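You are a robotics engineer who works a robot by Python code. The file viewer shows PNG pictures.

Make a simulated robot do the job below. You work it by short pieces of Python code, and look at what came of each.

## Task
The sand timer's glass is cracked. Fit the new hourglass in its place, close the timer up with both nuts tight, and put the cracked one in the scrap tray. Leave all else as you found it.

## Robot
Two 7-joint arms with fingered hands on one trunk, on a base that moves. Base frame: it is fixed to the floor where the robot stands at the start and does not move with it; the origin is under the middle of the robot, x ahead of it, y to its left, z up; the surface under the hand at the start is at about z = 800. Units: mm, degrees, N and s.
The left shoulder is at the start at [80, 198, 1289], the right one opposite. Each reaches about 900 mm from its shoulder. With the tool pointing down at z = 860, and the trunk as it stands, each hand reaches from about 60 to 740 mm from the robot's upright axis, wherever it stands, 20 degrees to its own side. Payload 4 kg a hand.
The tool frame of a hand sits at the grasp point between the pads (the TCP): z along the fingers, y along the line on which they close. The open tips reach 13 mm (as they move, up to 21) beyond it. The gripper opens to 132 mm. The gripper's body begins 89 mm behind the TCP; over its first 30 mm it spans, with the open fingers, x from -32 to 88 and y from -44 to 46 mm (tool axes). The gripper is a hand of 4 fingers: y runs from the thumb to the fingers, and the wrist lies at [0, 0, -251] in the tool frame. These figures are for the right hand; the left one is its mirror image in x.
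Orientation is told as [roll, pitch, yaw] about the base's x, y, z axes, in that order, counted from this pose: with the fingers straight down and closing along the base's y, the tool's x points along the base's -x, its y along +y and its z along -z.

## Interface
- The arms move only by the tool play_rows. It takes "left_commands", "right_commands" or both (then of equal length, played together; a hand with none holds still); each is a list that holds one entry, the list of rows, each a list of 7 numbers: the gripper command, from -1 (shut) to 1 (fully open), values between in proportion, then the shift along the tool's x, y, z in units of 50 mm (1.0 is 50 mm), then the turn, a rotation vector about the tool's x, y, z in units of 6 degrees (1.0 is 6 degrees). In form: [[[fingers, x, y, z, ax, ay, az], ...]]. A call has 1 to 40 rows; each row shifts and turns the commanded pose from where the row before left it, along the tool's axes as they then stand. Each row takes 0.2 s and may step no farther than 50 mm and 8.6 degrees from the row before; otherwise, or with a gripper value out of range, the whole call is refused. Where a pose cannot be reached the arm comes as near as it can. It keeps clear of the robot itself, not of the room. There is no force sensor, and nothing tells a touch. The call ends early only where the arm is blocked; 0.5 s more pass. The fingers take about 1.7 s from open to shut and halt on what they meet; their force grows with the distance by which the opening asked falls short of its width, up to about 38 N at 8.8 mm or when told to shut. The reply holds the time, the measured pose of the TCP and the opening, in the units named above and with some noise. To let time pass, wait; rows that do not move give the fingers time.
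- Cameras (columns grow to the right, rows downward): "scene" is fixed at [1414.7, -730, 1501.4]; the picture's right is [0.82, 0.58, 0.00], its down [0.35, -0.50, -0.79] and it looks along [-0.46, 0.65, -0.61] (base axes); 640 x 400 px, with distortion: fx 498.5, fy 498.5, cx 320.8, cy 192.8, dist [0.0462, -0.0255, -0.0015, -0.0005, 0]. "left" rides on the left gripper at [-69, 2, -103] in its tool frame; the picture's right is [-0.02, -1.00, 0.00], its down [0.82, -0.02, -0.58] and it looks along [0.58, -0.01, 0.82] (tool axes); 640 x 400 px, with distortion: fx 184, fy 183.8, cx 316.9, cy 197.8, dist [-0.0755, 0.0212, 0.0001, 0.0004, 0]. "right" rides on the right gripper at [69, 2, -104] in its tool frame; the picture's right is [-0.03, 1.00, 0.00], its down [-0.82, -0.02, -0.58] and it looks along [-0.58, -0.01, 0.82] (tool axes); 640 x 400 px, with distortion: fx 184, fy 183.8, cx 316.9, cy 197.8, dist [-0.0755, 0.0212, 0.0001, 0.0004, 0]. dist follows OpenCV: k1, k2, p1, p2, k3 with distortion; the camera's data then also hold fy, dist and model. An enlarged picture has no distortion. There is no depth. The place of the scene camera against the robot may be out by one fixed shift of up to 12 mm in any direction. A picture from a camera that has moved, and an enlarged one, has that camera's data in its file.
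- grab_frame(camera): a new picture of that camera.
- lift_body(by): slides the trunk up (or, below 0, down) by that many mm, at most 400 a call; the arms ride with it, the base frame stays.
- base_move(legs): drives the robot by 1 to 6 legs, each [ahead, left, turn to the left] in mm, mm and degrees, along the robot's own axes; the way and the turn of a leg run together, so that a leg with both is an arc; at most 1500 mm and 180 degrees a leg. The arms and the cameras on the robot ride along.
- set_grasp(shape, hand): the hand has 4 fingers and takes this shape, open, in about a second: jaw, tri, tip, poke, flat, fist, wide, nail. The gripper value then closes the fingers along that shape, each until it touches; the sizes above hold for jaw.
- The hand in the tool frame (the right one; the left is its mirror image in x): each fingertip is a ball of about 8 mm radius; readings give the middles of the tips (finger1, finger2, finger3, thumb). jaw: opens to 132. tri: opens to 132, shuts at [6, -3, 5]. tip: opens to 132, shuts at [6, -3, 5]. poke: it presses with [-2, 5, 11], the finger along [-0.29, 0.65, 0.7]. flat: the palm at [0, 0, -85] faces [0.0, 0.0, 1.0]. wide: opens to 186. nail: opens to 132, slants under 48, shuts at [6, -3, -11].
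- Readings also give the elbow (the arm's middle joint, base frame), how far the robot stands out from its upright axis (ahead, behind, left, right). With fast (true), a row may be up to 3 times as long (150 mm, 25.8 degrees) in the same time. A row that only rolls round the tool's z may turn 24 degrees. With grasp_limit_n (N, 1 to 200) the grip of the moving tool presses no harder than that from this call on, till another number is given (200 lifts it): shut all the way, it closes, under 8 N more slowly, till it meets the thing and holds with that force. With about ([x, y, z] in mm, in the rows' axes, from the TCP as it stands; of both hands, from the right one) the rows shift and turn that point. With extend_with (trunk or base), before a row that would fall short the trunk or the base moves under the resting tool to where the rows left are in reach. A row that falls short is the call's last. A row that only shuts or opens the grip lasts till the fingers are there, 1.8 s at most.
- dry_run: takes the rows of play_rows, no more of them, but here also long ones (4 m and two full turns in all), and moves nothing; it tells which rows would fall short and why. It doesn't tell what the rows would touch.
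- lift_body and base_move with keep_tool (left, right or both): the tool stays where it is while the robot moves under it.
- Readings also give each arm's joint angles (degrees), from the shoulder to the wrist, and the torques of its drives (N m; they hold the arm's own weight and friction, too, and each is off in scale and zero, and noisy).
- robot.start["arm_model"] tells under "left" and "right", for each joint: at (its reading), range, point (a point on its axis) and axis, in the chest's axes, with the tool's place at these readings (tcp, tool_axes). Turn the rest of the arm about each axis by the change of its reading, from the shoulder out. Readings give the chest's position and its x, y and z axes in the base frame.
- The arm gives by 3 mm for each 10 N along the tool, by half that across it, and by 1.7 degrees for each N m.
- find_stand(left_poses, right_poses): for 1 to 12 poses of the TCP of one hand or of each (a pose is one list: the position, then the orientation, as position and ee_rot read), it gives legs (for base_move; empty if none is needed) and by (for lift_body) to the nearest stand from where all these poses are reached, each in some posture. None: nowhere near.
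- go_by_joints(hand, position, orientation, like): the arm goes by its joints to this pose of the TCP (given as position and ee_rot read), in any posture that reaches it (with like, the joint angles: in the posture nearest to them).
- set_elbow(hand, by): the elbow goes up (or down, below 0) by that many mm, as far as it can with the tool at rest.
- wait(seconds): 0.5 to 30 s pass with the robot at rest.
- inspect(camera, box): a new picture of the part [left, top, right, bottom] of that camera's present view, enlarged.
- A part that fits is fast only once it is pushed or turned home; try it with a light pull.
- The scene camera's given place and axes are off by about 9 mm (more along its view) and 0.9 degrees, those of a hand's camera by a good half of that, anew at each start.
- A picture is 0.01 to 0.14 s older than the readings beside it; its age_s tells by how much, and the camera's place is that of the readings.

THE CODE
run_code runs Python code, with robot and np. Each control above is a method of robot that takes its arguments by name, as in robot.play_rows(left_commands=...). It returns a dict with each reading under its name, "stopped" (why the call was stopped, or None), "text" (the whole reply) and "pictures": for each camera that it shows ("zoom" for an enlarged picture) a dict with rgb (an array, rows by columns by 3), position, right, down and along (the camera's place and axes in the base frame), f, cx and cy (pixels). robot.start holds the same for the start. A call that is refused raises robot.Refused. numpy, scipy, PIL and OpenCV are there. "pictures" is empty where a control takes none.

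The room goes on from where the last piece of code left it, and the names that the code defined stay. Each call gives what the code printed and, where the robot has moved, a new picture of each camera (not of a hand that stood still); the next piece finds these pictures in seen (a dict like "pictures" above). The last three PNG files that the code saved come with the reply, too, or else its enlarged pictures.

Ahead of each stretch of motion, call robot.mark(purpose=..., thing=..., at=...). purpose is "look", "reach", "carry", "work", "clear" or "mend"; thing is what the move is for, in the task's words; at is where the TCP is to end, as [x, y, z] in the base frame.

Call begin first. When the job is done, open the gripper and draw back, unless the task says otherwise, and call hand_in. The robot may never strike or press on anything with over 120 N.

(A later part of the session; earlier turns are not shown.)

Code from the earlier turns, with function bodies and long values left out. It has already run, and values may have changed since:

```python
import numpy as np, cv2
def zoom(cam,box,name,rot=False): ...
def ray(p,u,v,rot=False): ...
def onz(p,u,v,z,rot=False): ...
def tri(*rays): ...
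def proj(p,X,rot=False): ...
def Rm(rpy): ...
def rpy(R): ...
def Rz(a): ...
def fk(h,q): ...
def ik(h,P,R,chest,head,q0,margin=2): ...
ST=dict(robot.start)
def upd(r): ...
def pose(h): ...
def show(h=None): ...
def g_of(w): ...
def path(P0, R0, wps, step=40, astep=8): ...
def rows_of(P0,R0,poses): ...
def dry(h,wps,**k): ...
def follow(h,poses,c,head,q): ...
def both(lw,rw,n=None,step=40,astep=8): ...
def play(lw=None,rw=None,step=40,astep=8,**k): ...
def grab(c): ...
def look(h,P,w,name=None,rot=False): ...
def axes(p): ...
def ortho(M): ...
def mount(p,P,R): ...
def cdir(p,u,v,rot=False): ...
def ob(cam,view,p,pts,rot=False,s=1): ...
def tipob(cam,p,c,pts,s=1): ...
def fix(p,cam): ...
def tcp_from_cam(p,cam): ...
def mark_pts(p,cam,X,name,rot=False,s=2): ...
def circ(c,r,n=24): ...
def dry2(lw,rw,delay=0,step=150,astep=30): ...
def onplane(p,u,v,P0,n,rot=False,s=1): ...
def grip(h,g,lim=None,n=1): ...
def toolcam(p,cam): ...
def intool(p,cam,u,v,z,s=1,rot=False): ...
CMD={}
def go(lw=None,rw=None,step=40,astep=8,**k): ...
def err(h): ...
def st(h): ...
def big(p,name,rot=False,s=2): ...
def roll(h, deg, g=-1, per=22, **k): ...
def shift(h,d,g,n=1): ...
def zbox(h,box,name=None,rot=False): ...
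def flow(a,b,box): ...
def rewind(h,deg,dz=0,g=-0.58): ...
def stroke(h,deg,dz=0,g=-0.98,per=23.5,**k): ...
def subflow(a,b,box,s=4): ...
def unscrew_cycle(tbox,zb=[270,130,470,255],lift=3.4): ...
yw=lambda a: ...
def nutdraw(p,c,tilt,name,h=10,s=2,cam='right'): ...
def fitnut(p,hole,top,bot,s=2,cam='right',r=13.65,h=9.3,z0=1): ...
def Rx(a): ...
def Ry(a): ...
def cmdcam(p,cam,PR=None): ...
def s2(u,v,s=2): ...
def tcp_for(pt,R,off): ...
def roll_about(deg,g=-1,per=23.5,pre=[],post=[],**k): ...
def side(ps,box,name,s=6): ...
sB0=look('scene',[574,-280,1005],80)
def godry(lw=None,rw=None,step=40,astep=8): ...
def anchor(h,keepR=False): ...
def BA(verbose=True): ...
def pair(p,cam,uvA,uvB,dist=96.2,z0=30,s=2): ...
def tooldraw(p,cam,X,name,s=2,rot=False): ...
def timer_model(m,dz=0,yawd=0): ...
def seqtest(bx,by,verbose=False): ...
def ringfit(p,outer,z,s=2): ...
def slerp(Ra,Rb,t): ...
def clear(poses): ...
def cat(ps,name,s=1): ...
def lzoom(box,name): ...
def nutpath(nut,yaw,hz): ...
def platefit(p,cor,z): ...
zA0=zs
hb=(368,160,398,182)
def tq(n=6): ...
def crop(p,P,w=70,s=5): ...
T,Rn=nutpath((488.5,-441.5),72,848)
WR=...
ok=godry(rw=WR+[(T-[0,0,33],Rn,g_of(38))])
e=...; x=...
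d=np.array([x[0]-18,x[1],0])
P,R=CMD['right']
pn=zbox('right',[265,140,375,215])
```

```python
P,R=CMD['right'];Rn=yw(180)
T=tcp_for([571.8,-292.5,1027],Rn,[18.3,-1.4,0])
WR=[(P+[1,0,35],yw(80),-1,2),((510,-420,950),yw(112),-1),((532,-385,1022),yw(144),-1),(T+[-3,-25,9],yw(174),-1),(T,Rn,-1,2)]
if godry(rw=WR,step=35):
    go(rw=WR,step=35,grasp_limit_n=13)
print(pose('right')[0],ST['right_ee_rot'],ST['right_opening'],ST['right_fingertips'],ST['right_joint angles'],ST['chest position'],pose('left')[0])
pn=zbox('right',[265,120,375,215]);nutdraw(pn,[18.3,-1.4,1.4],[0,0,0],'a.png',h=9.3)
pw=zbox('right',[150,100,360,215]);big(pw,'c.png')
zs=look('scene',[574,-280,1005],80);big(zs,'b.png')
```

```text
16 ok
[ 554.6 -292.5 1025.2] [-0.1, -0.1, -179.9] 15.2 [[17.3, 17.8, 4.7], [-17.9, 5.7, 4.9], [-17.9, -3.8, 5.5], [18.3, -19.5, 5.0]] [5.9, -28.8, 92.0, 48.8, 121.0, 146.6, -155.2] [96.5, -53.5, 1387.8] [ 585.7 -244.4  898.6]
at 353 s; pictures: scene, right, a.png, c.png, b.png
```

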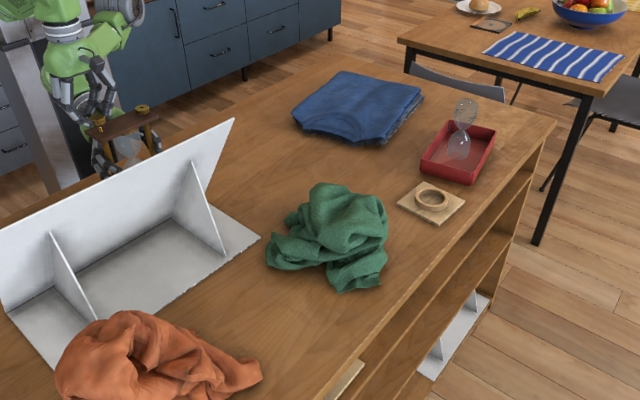

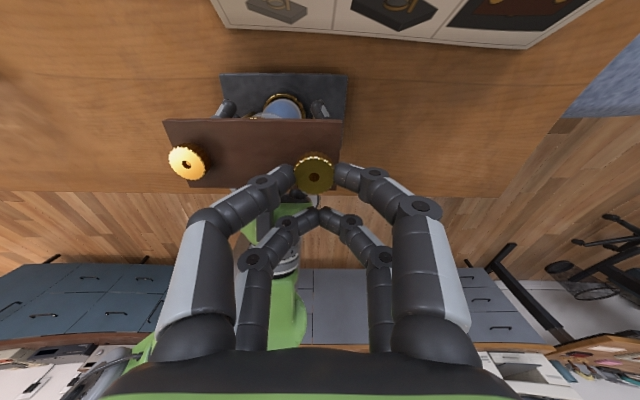

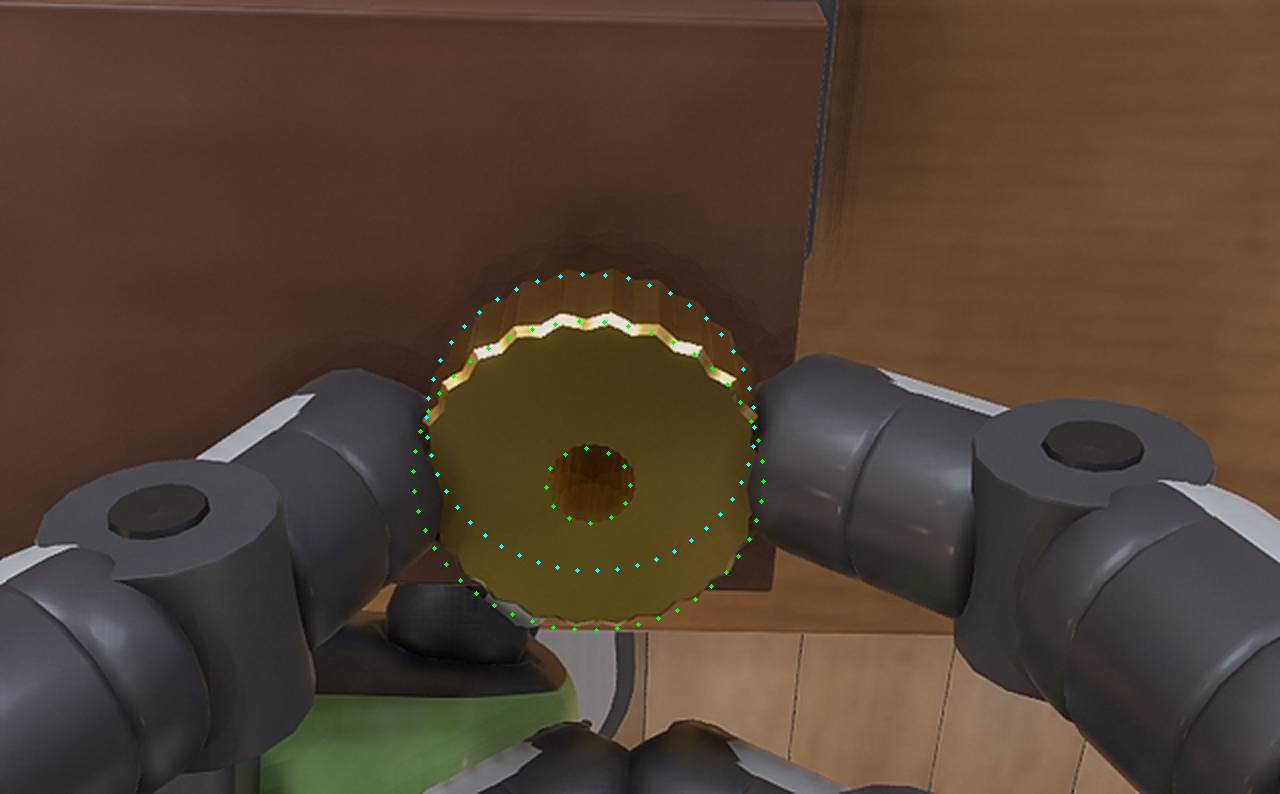

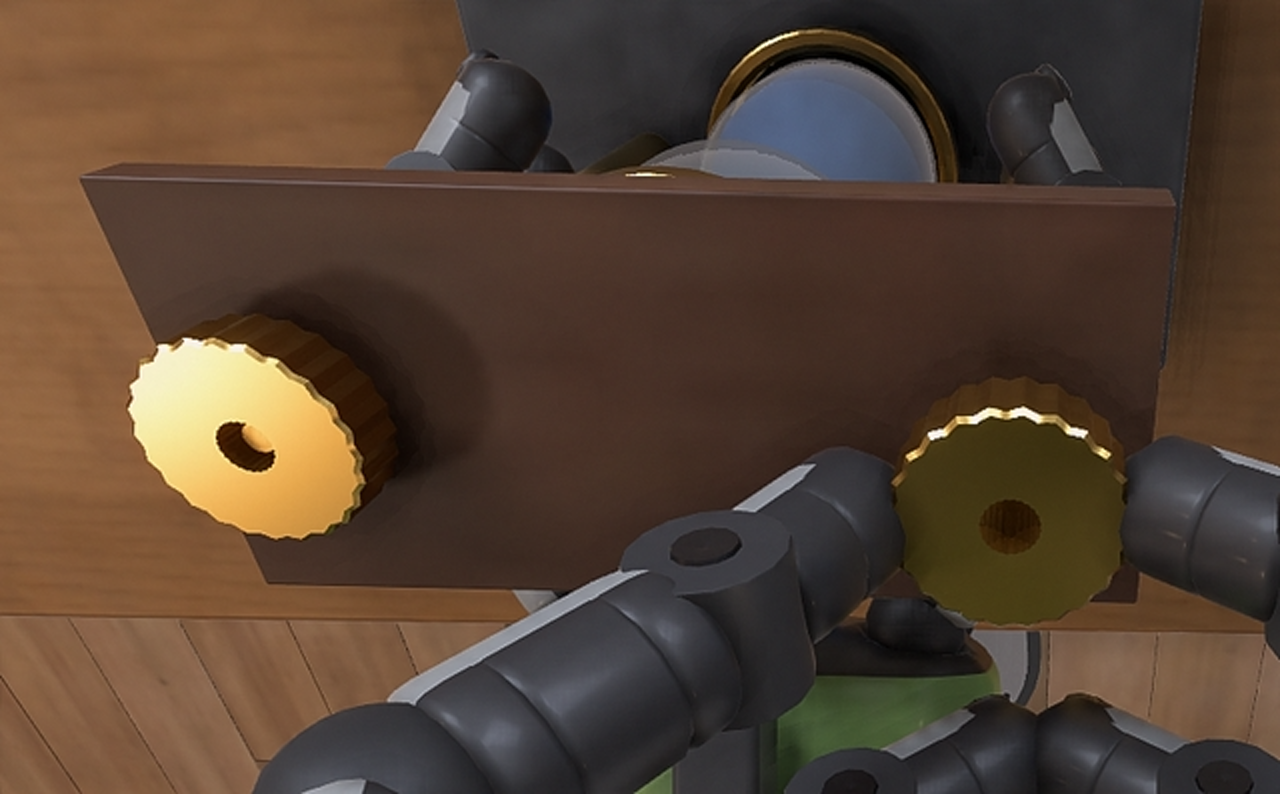

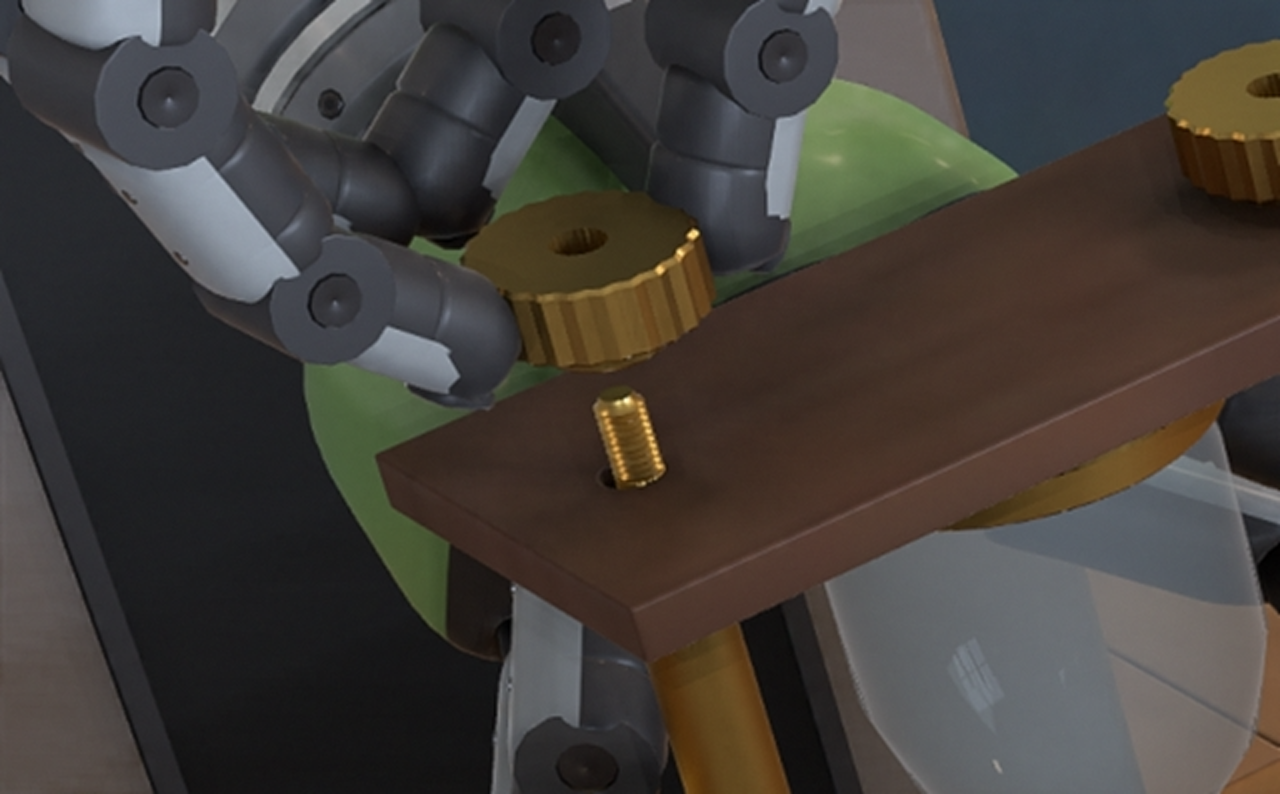

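```python
for z in(32,33,34):
    X=platefit(pw,[(80,179),(1175,205),(1136,602),(267,582)],z)
    ax=(X[1]-X[0]+X[2]-X[3]);ax/=np.linalg.norm(ax);sa=intool(pw,'right',246,447,z-14.1,2)
    print(z,[round(float(np.linalg.norm(X[i]-X[(i+1)%4])),2) for i in range(4)],'B from plate',X.mean(0)+48.1*ax,'B from A',sa+96.2*ax,'A',sa,'A hole in plate',X.mean(0)-48.1*ax)
print(intool(pn,'right',590,483,1.4,2))
c=np.array([573,-291.8,1003.4]);u0=proj(zs,c)[0];J=np.array([(proj(zs,c+e)[0]-u0) for e in np.eye(3)]).T*2;print(J)
tip=np.array([617,393.]);hole=np.array([580,241.])
for dz in(19.5,20,20.5,21,21.5):
    d=(proj(zs,c+[0,0,dz])[0]-u0)*2
    print(dz,np.linalg.solve(J[:,:2],hole-tip-d))
```

```text
32 [130.08, 56.51, 129.78, 56.13] B from plate [17.53  0.75 32.  ] B from A [18.09  0.87 17.9 ] A [ 23.77 -95.16  17.9 ] A hole in plate [ 23.2  -95.28  32.  ]
33 [131.05, 56.93, 130.75, 56.55] B from plate [17.12  0.38 33.  ] B from A [17.66  0.05 18.9 ] A [ 23.34 -95.98  18.9 ] A hole in plate [ 22.79 -95.65  33.  ]
34 [132.02, 57.35, 131.71, 56.97] B from plate [16.71  0.   34.  ] B from A [17.23 -0.77 19.9 ] A [ 22.91 -96.8   19.9 ] A hole in plate [ 22.38 -96.03  34.  ]
[18.56 -1.24  1.4 ]
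[[ 5.    7.06 -2.22]
 [ 2.41 -3.41 -7.09]]
19.5 [-1.84  2.28]
20 [-0.97  1.82]
20.5 [-0.11  1.37]
21 [0.76 0.92]
21.5 [1.63 0.47]
at 353 s; pictures: none, as the robot has not moved
```

```python
P,R=CMD['right'];print(ST['right_joint torques'])
go(rw=[(P+R@[-1.05,0.8,4],R,-1,2),(P+R@[-1.05,0.8,14.4],R,-1,4)])
print(pose('right')[0],ST['right_opening'],ST['right_fingertips'],ST['right_joint torques'])
pn=zbox('right',[265,140,375,215]);nutdraw(pn,[18.5,-1.25,1.4],[0,0,0],'a.png',h=9.3)
zB0=look('scene',[574,-280,1005],80);cat([sB0,zB0],'b.png',1.2)
```

```text
[0.94, 10.05, 12.87, 5.74, 0.12, 0.04, -0.09]
[ 554.2 -294.3 1010.7] 15.3 [[17.7, 16.5, 5.3], [-17.9, 5.7, 4.9], [-17.9, -3.8, 5.5], [19.3, -19.2, 4.7]] [1.51, 8.69, 12.4, 5.28, -0.5, -0.5, 0.04]
at 355 s; pictures: scene, right, a.png, b.png
```

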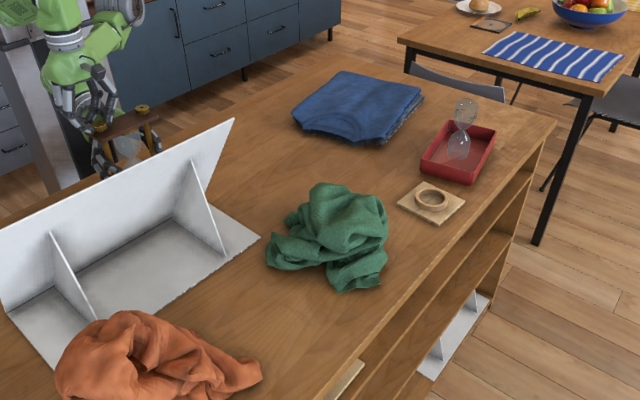

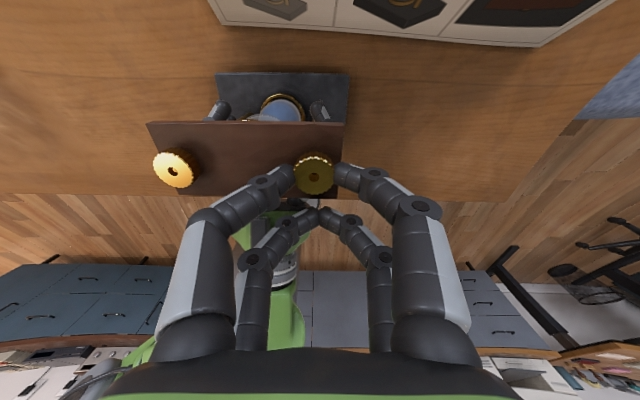

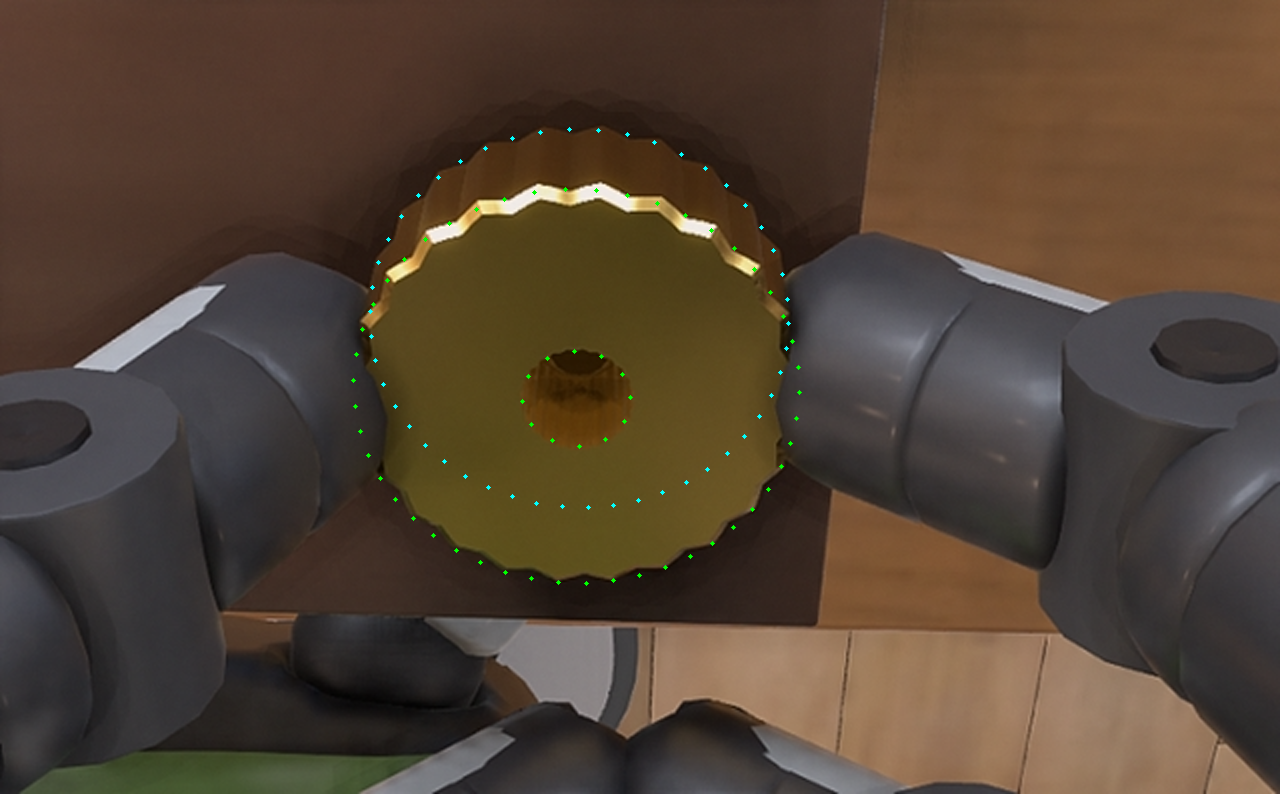

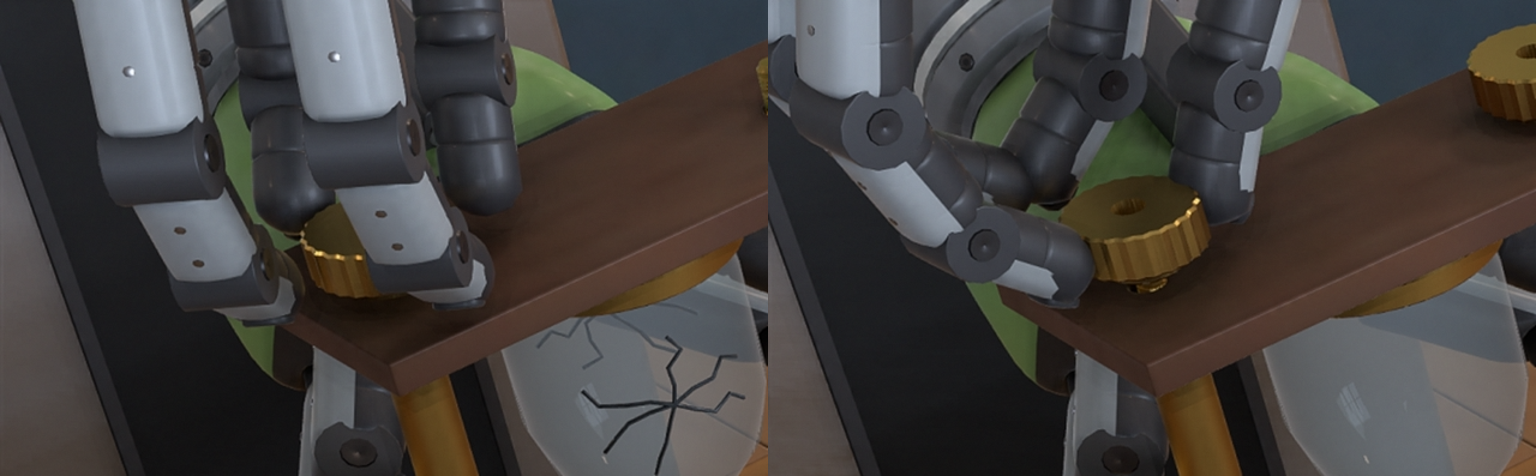

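```python
robot.mark(purpose='reach',thing='second nut',at=[571.5,-293,1009.5])
grip('right',g_of(36))
P,R=CMD['right'];C=P+R@[18.3,-1.6,0]
go(rw=[(C+[0,0,-2.0],yw(186),g_of(36),3)])
print(pose('right')[0],CMD['right'][0],ST['right_opening'],ST['right_joint angles'],ST["right joints allow a turn about the tool's z of"])
pn=zbox('right',[265,160,375,235]);nutdraw(pn,[0,0,-0.8],[0,0,0],'a.png',h=9.3)
zB0=look('scene',[574,-280,1005],80);big(zB0,'b.png')
print(robot.dry_run(right_commands=[[[-1,0,0,0,0,0,320/14/6]]*14])['text'][:100])
```

```text
[ 572.6 -291.8 1009.2] [ 570.75 -293.1  1010.6 ] 36.4 [5.7, -23.5, 87.3, 46.1, 124.1, 142.5, -158.0] [340.0, -20.0]
every row is in reach
right fingertips at the last pose, as now bent (base frame): [[603.0, -298.0,
at 357 s; pictures: scene, right, a.png, b.png
```

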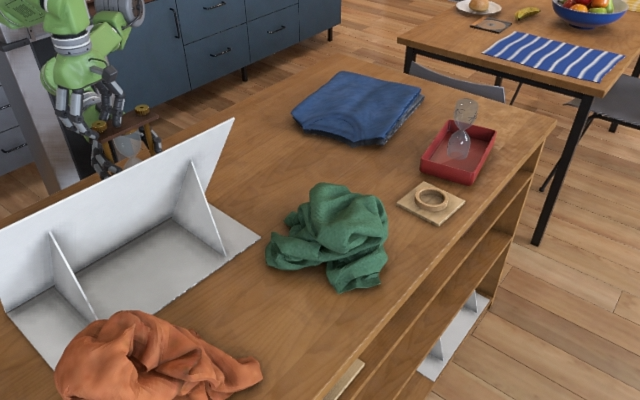

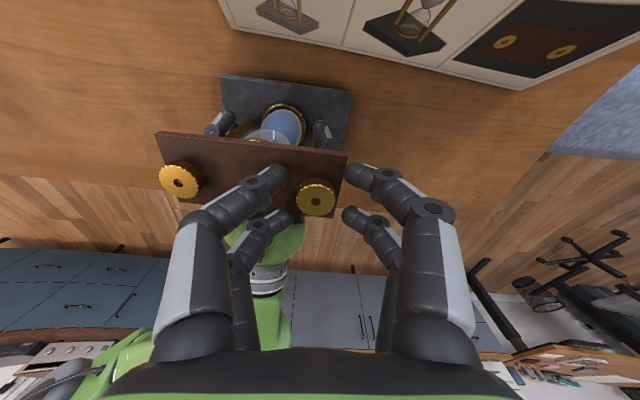

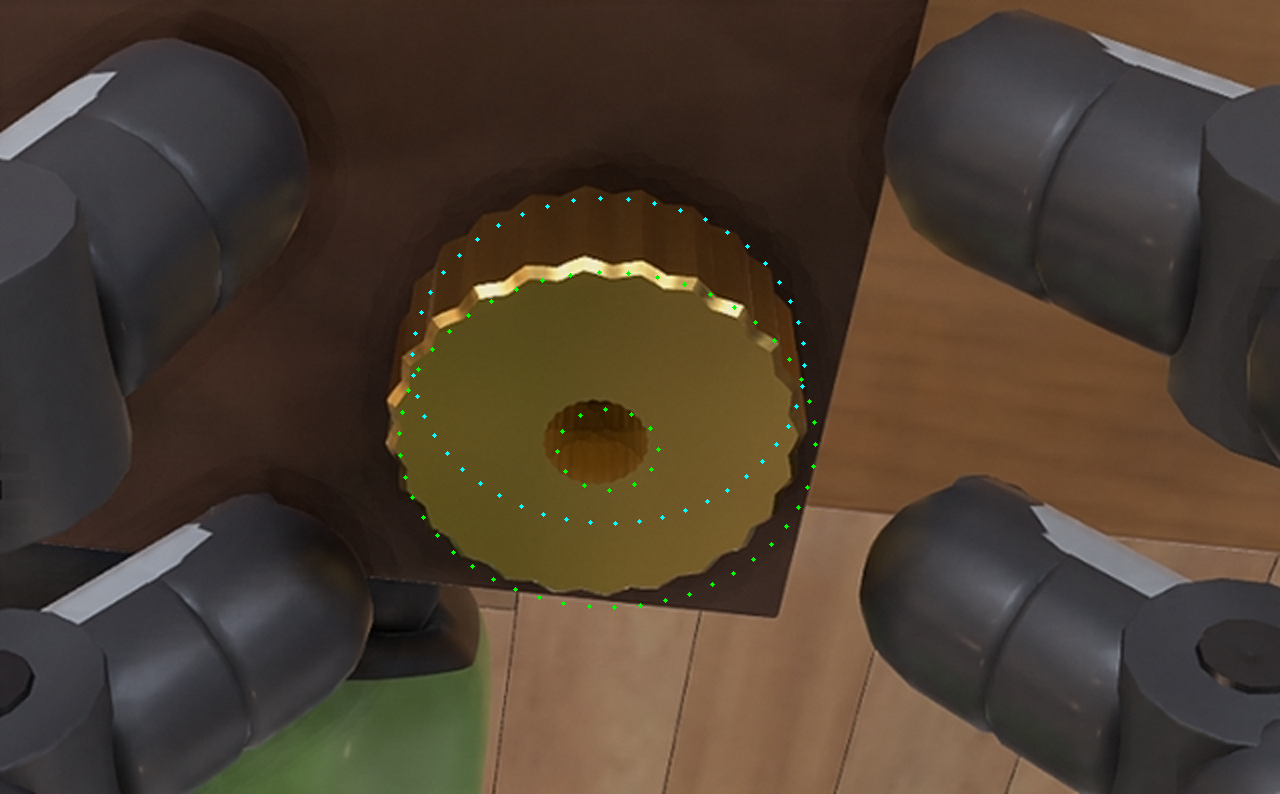

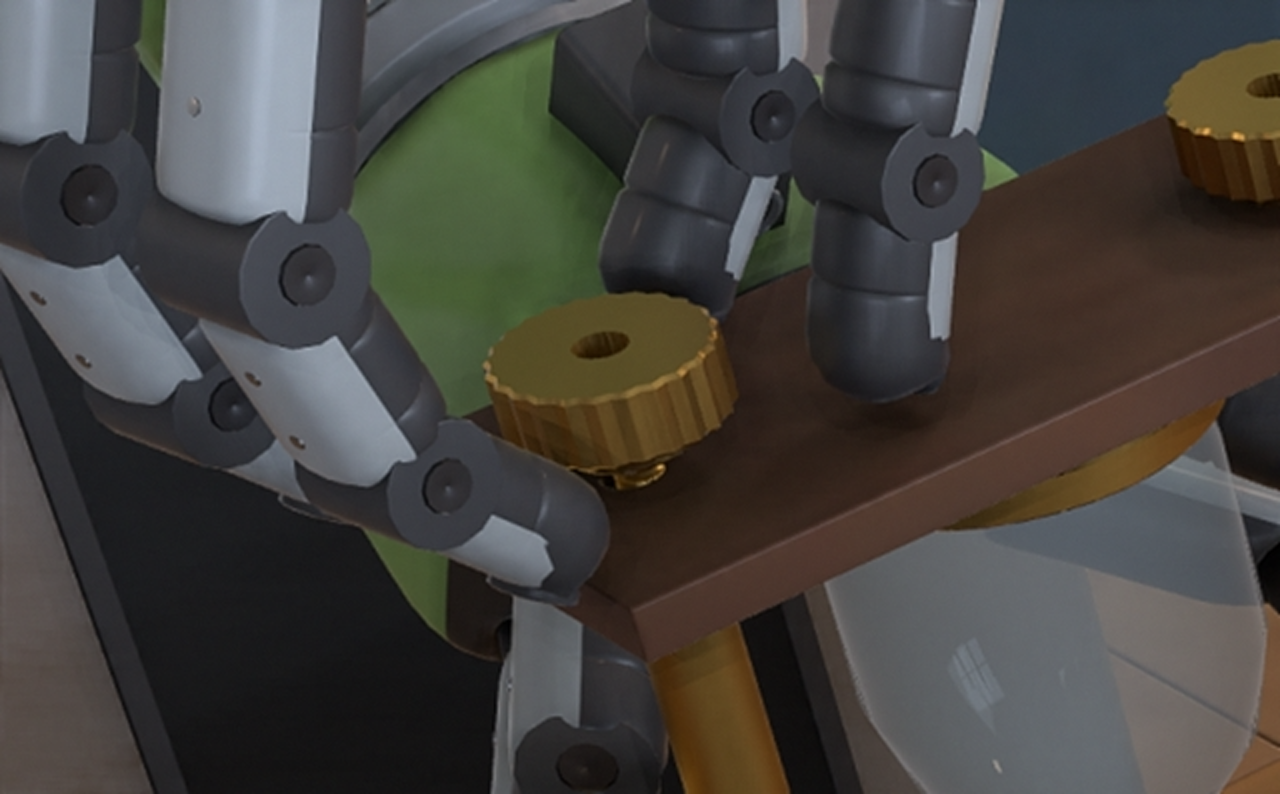

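```python
robot.mark(purpose='work',thing='second nut',at=[571.5,-292.5,1008])
P,R=CMD['right']
go(rw=[(P+R@[0.4,-0.5,0],R,g_of(24),1)])
hbB=(285,162,317,184);refA=(585,25,635,95)
for i in range(4):
    r=stroke('right',-320,dz=-0.9 if i==0 else 0,g=-1,grasp_limit_n=12)
    t=ST['right_joint torques']
    zs=look('scene',[574,-280,1005],80);f=subflow(zB0,zs,hbB)
    print(i,'down mm',round(f[1]/3.55,2),f,pose('right')[0],ST['right_opening'],t,'timer',subflow(zB0,zs,refA))
    if r['stopped'] or abs(f[1]/3.55-0.89*(i+1))>0.4: break
    rewind('right',320,g=g_of(24))
print(pose('right')[0],ST['right_opening'],ST['right_joint angles'])
pn=zbox('right',[265,160,375,235]);nutdraw(pn,[0,0,1],[0,0,0],'a.png',h=9.3)
zs=look('scene',[574,-280,1005],80);cat([zB0,zs],'b.png',1.2);print(subflow(zB0,zs,hbB))
```

```text
0 down mm -3.1 (-18.0, -11.0, 0.46) [ 571.9 -293.7 1007.6] 0.0 [0.52, 9.69, 12.08, 4.64, 0.15, 0.3, -0.15] timer (0.0, -0.25, 0.96)
[ 571.9 -293.7 1007.6] 0.0 [5.5, -16.4, 69.1, 63.0, 112.9, 155.9, 151.8]
(-18.25, -11.0, 0.46)
at 363 s; pictures: scene, right, a.png, b.png
```

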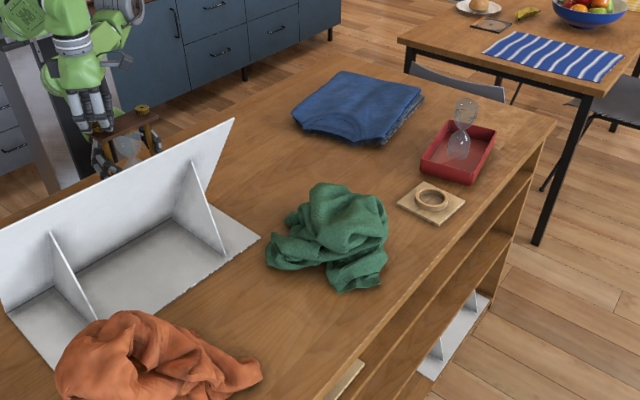

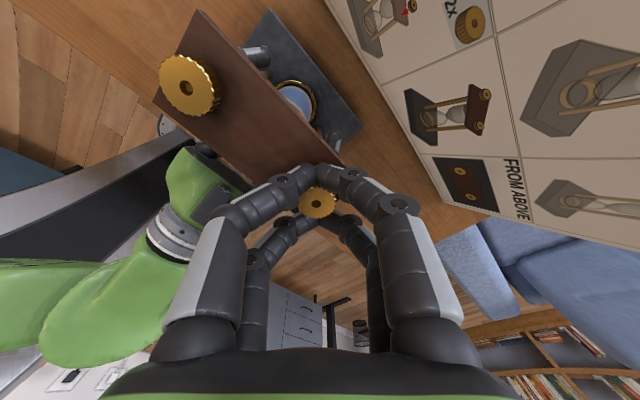

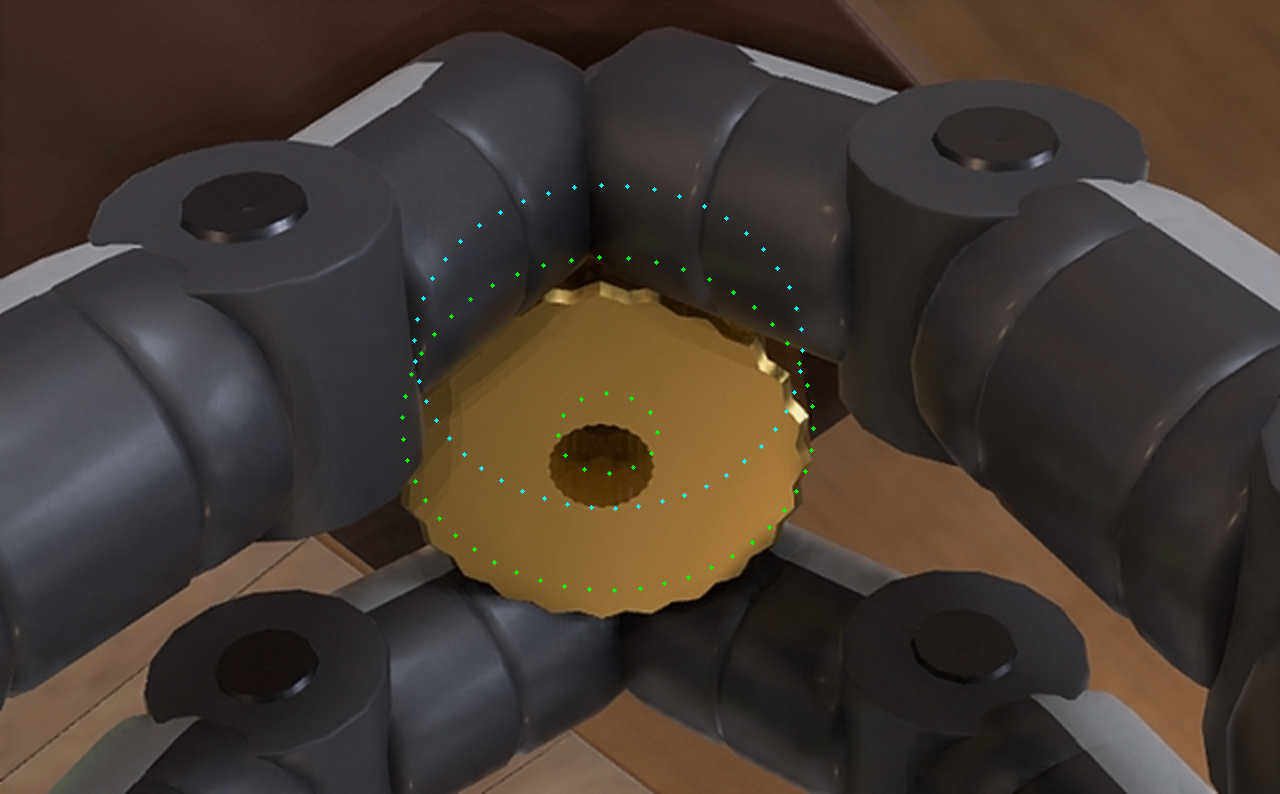

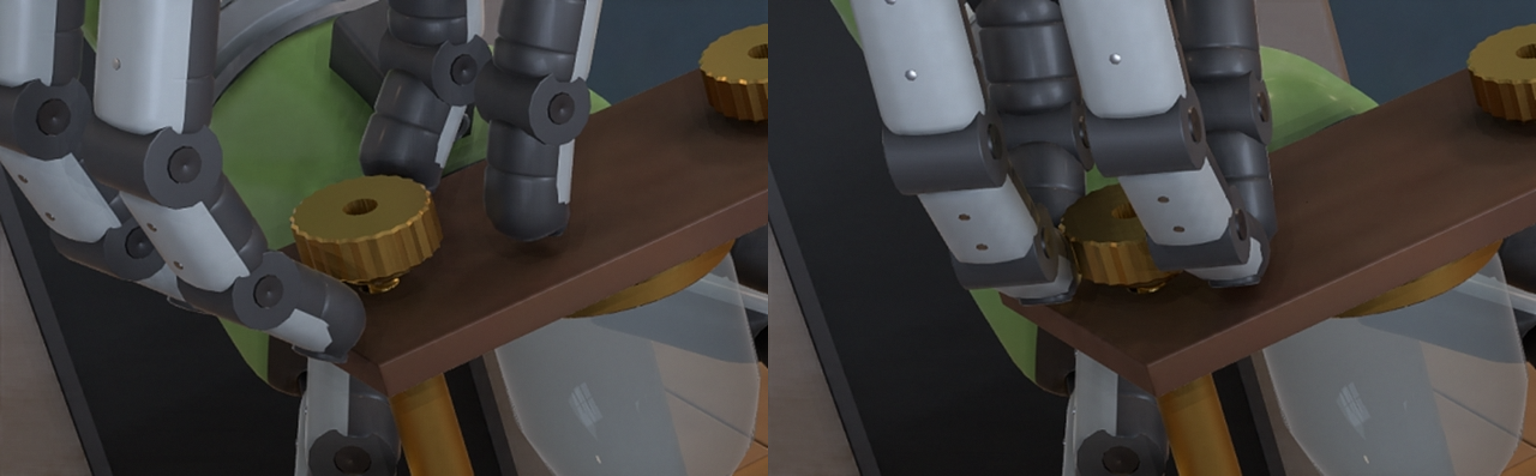

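```python
for i in range(4):
    rewind('right',320,dz=0.5 if i==0 else 0,g=g_of(24))
    zs=look('scene',[574,-280,1005],80);f=subflow(zB0,zs,hbB)
    print(i,'down mm',round(f[1]/3.55,2),f,pose('right')[0],'timer',subflow(zB0,zs,refA))
    if i==3 or abs(f[1]/3.55-0.89*(i+1))>0.4: break
    r=stroke('right',-320,g=-1)
    print('   ',pose('right')[0],ST['right_opening'],ST['right_joint torques'])
    if r['stopped']: break
print(pose('right')[0],ST['right_opening'],ST['right_joint angles'])
pn=zbox('right',[265,160,375,235]);nutdraw(pn,[0,0,1],[0,0,0],'a.png',h=9.3)
cat([zB0,zs],'b.png',1.2)
```

```text
0 down mm 0.85 (0.75, 3.0, 0.98) [ 572.  -293.5 1009.1] timer (0.0, 0.0, 1.0)
    [ 573.6 -292.6 1008. ] 0.0 [1.57, 11.25, 12.97, 5.87, -0.09, 0.26, -0.05]
1 down mm 1.69 (1.75, 6.0, 0.99) [ 572.4 -291.9 1008.1] timer (-0.25, 0.0, 1.0)
    [ 573.1 -292.4 1007.8] 0.0 [0.71, 10.17, 12.96, 5.84, -0.15, 0.07, -0.02]
2 down mm 2.54 (2.75, 9.0, 0.98) [ 573.  -292.4 1008.2] timer (-0.25, 0.0, 0.99)
    [ 573.  -292.3 1007.8] 0.0 [1.18, 11.48, 12.65, 6.0, -0.45, -0.15, -0.09]
3 down mm 3.45 (3.25, 12.25, 0.98) [ 571.1 -291.9 1009.7] timer (-0.25, 0.0, 0.99)
[ 571.1 -291.9 1009.7] 24.7 [5.6, -24.1, 86.3, 45.5, 127.4, 138.0, -154.4]
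at 392 s; pictures: scene, right, a.png, b.png
```

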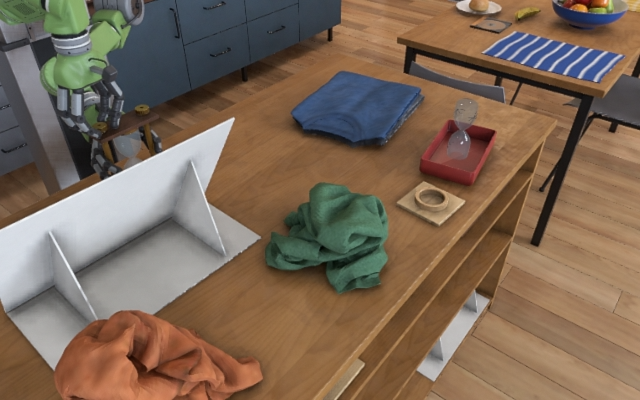

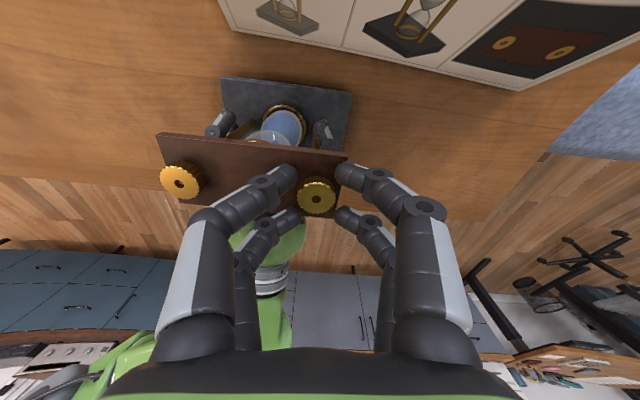

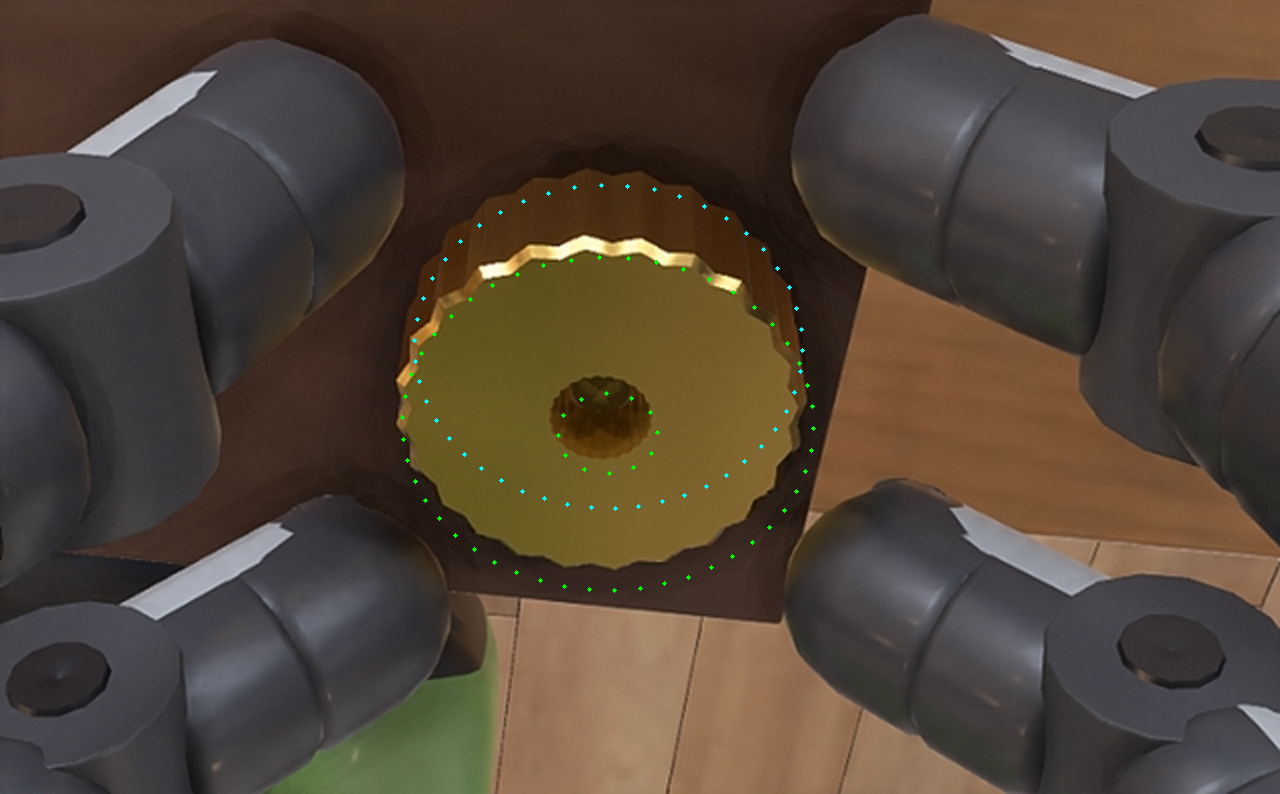

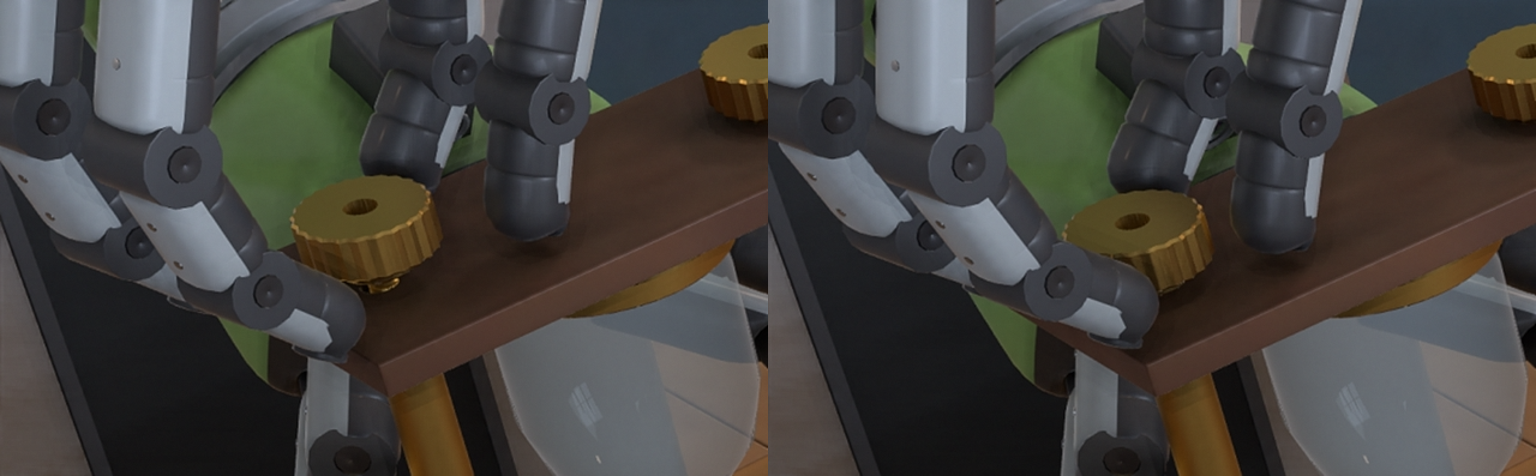

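```python
P,R=CMD['right']
go(rw=[(P+R@[0.4,-0.3,1.2],R,g_of(24),1)])
stroke('right',-215,dz=-0.4,g=-1,grasp_limit_n=28)
print(pose('right')[0],ST['right_ee_rot'],ST['right_fingertips'],ST['right_joint torques'])
ims=[zbox('right',[285,175,350,225])]
for i in range(3):
    roll('right',-20,per=10)
    print(pose('right')[0],ST['right_ee_rot'],round(rpy(CMD['right'][1])[2],1),ST['right_fingertips'],ST['right_joint torques'])
    ims.append(zbox('right',[285,175,350,225]))
cat(ims[:2],'a.png',1.2);cat(ims[2:],'b.png',1.2)
zs=look('scene',[574,-280,1005],80);big(zs,'c.png');print(subflow(zB0,zs,refA))
```

```text
[ 571.8 -291.4 1006.4] [0.0, 0.1, -29.4] [[17.6, 4.7, 3.6], [-18.3, 5.0, 4.2], [-18.1, -3.7, 2.8], [18.9, -4.3, 3.8]] [0.75, 10.84, 13.05, 6.21, -0.09, 0.18, -0.05]
[ 571.9 -291.6 1006.4] [-0.1, -0.3, -48.9] -49.0 [[17.6, 4.7, 3.6], [-18.3, 5.0, 4.2], [-18.1, -3.7, 2.8], [18.9, -4.3, 3.8]] [0.91, 10.97, 13.46, 6.09, -0.1, 0.13, -0.03]
[ 571.7 -291.7 1006.5] [-0.2, -0.1, -68.7] -69.0 [[17.6, 4.7, 3.6], [-18.3, 5.0, 4.2], [-18.1, -3.7, 2.8], [18.9, -4.3, 3.8]] [0.59, 10.32, 13.06, 6.24, -0.03, 0.22, 0.01]
[ 571.7 -291.7 1006.8] [-0.2, -0.2, -88.8] -89.0 [[17.6, 4.7, 3.6], [-18.3, 5.0, 4.2], [-18.1, -3.7, 2.8], [18.7, -5.6, 4.0]] [0.46, 11.68, 13.57, 6.51, 0.0, 0.06, 0.04]
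(-0.5, -0.25, 0.97)
at 399 s; pictures: scene, right, a.png, b.png, c.png
```

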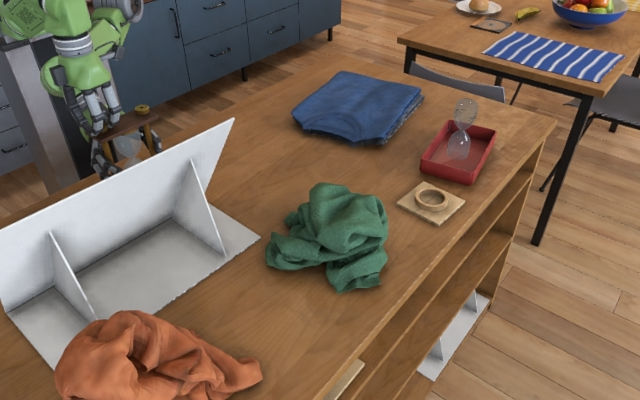

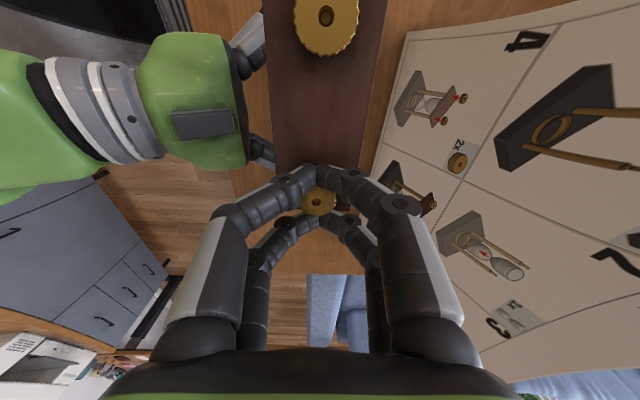

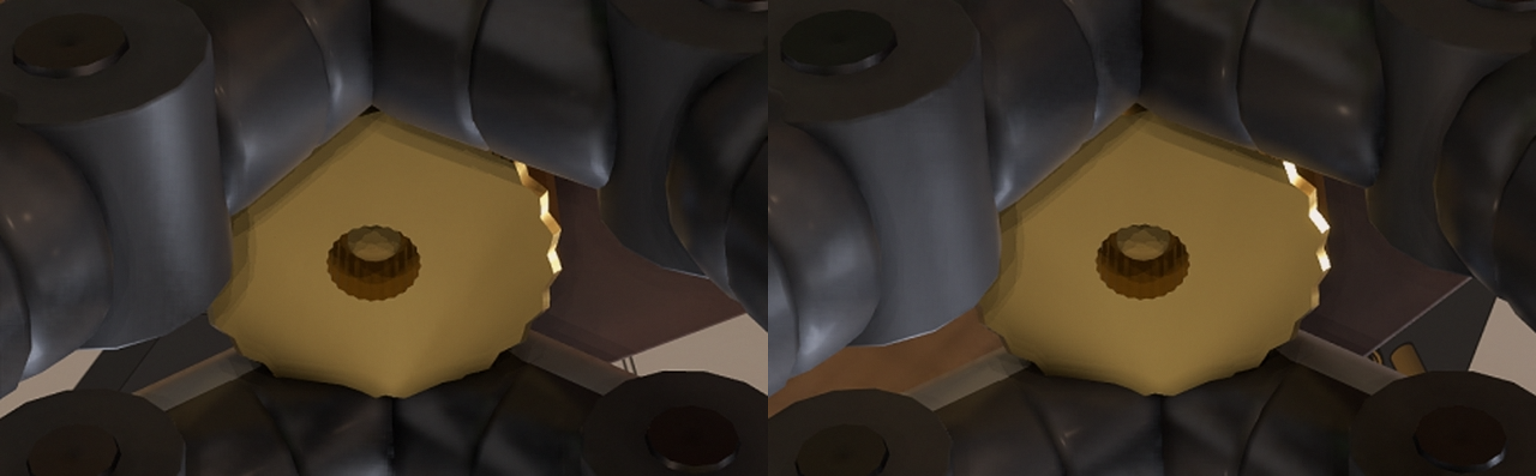

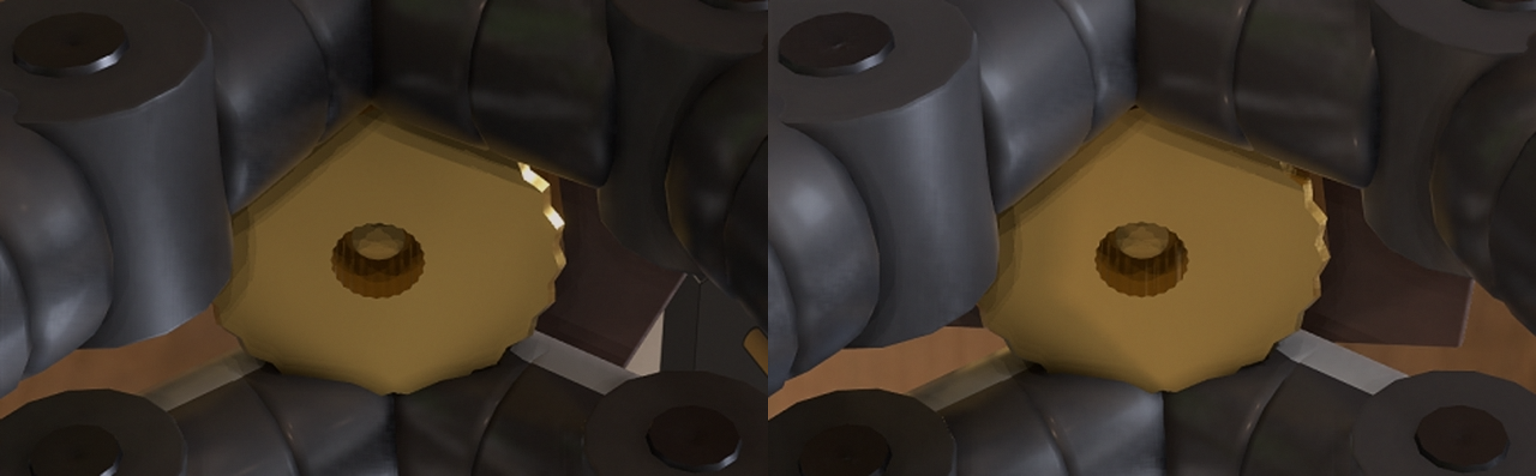

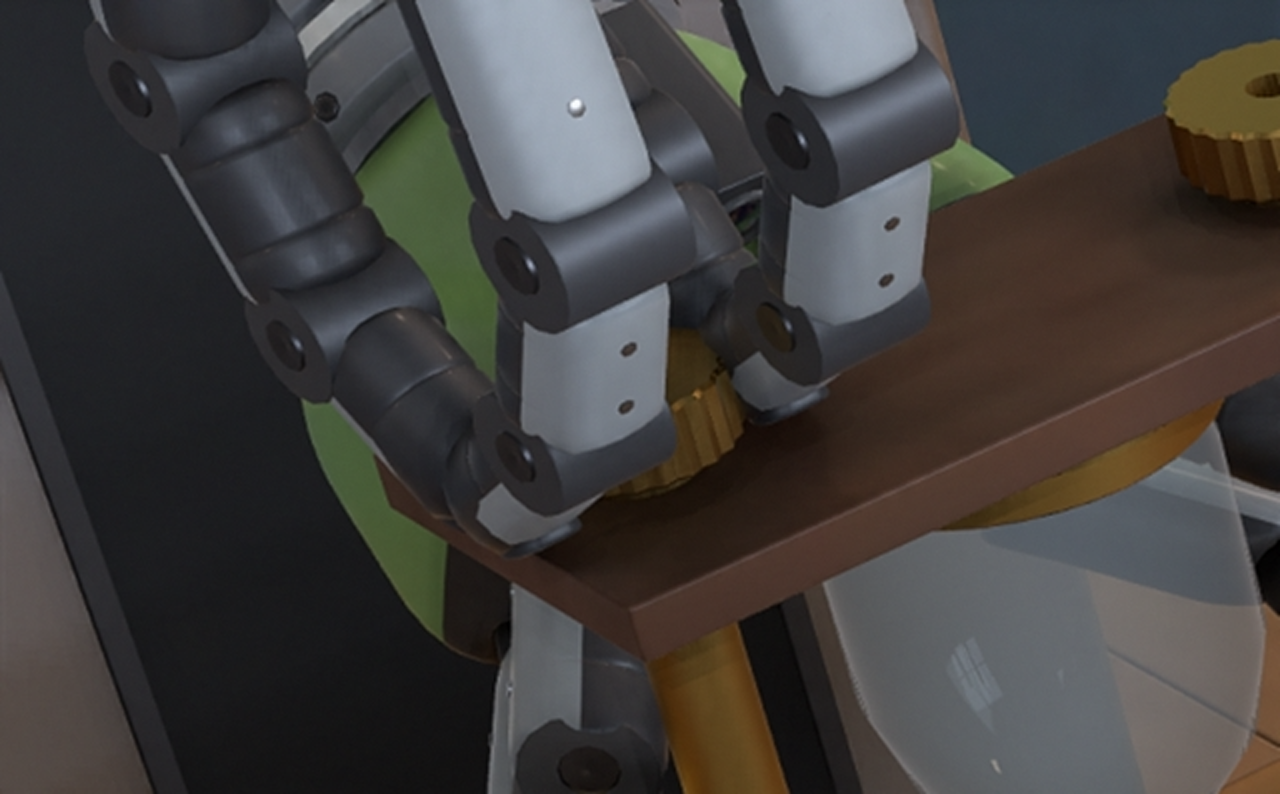

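```python
ims=[ims[-1]]
for i in range(3):
    roll('right',-13,per=13)
    print(pose('right')[0],ST['right_ee_rot'],round(rpy(CMD['right'][1])[2],1),ST['right_fingertips'],ST['right_joint torques'],ST['right_joint angles'][6])
    ims.append(zbox('right',[285,175,350,225]))
    if ST['right_fingertips'][3][1]>-1.5: break
cat(ims[:2],'a.png',1.2)
if len(ims)>2:cat(ims[2:],'b.png',1.2)
zs=look('scene',[574,-280,1005],80);big(zs,'c.png');print(subflow(zB0,zs,refA))
```

```text
[ 571.8 -291.8 1006.9] [0.0, 0.2, -102.0] -102.0 [[17.7, 4.6, 2.4], [-18.3, 5.0, 4.2], [-18.1, -3.7, 2.8], [18.7, -5.6, 4.0]] [0.42, 12.63, 14.05, 6.78, 0.05, 0.37, 0.04] 118.5
[ 573.  -292.5 1007.1] [0.0, 0.0, -114.8] -115.0 [[17.7, 4.6, 2.4], [-18.3, 5.0, 4.2], [-18.1, -3.7, 2.8], [18.7, -5.6, 4.0]] [0.27, 12.9, 14.38, 6.77, 0.37, 0.42, -0.01] 128.8
[ 572.5 -292.5 1007.1] [-0.2, 0.1, -128.1] -128.0 [[17.6, 1.2, 3.4], [-17.9, 3.4, 4.0], [-18.1, -2.2, 1.4], [19.3, -3.5, 2.5]] [0.33, 11.66, 13.79, 6.09, 0.11, 0.23, -0.06] 138.7
(-0.75, -0.25, 0.97)
at 400 s; pictures: scene, right, a.png, b.png, c.png
```

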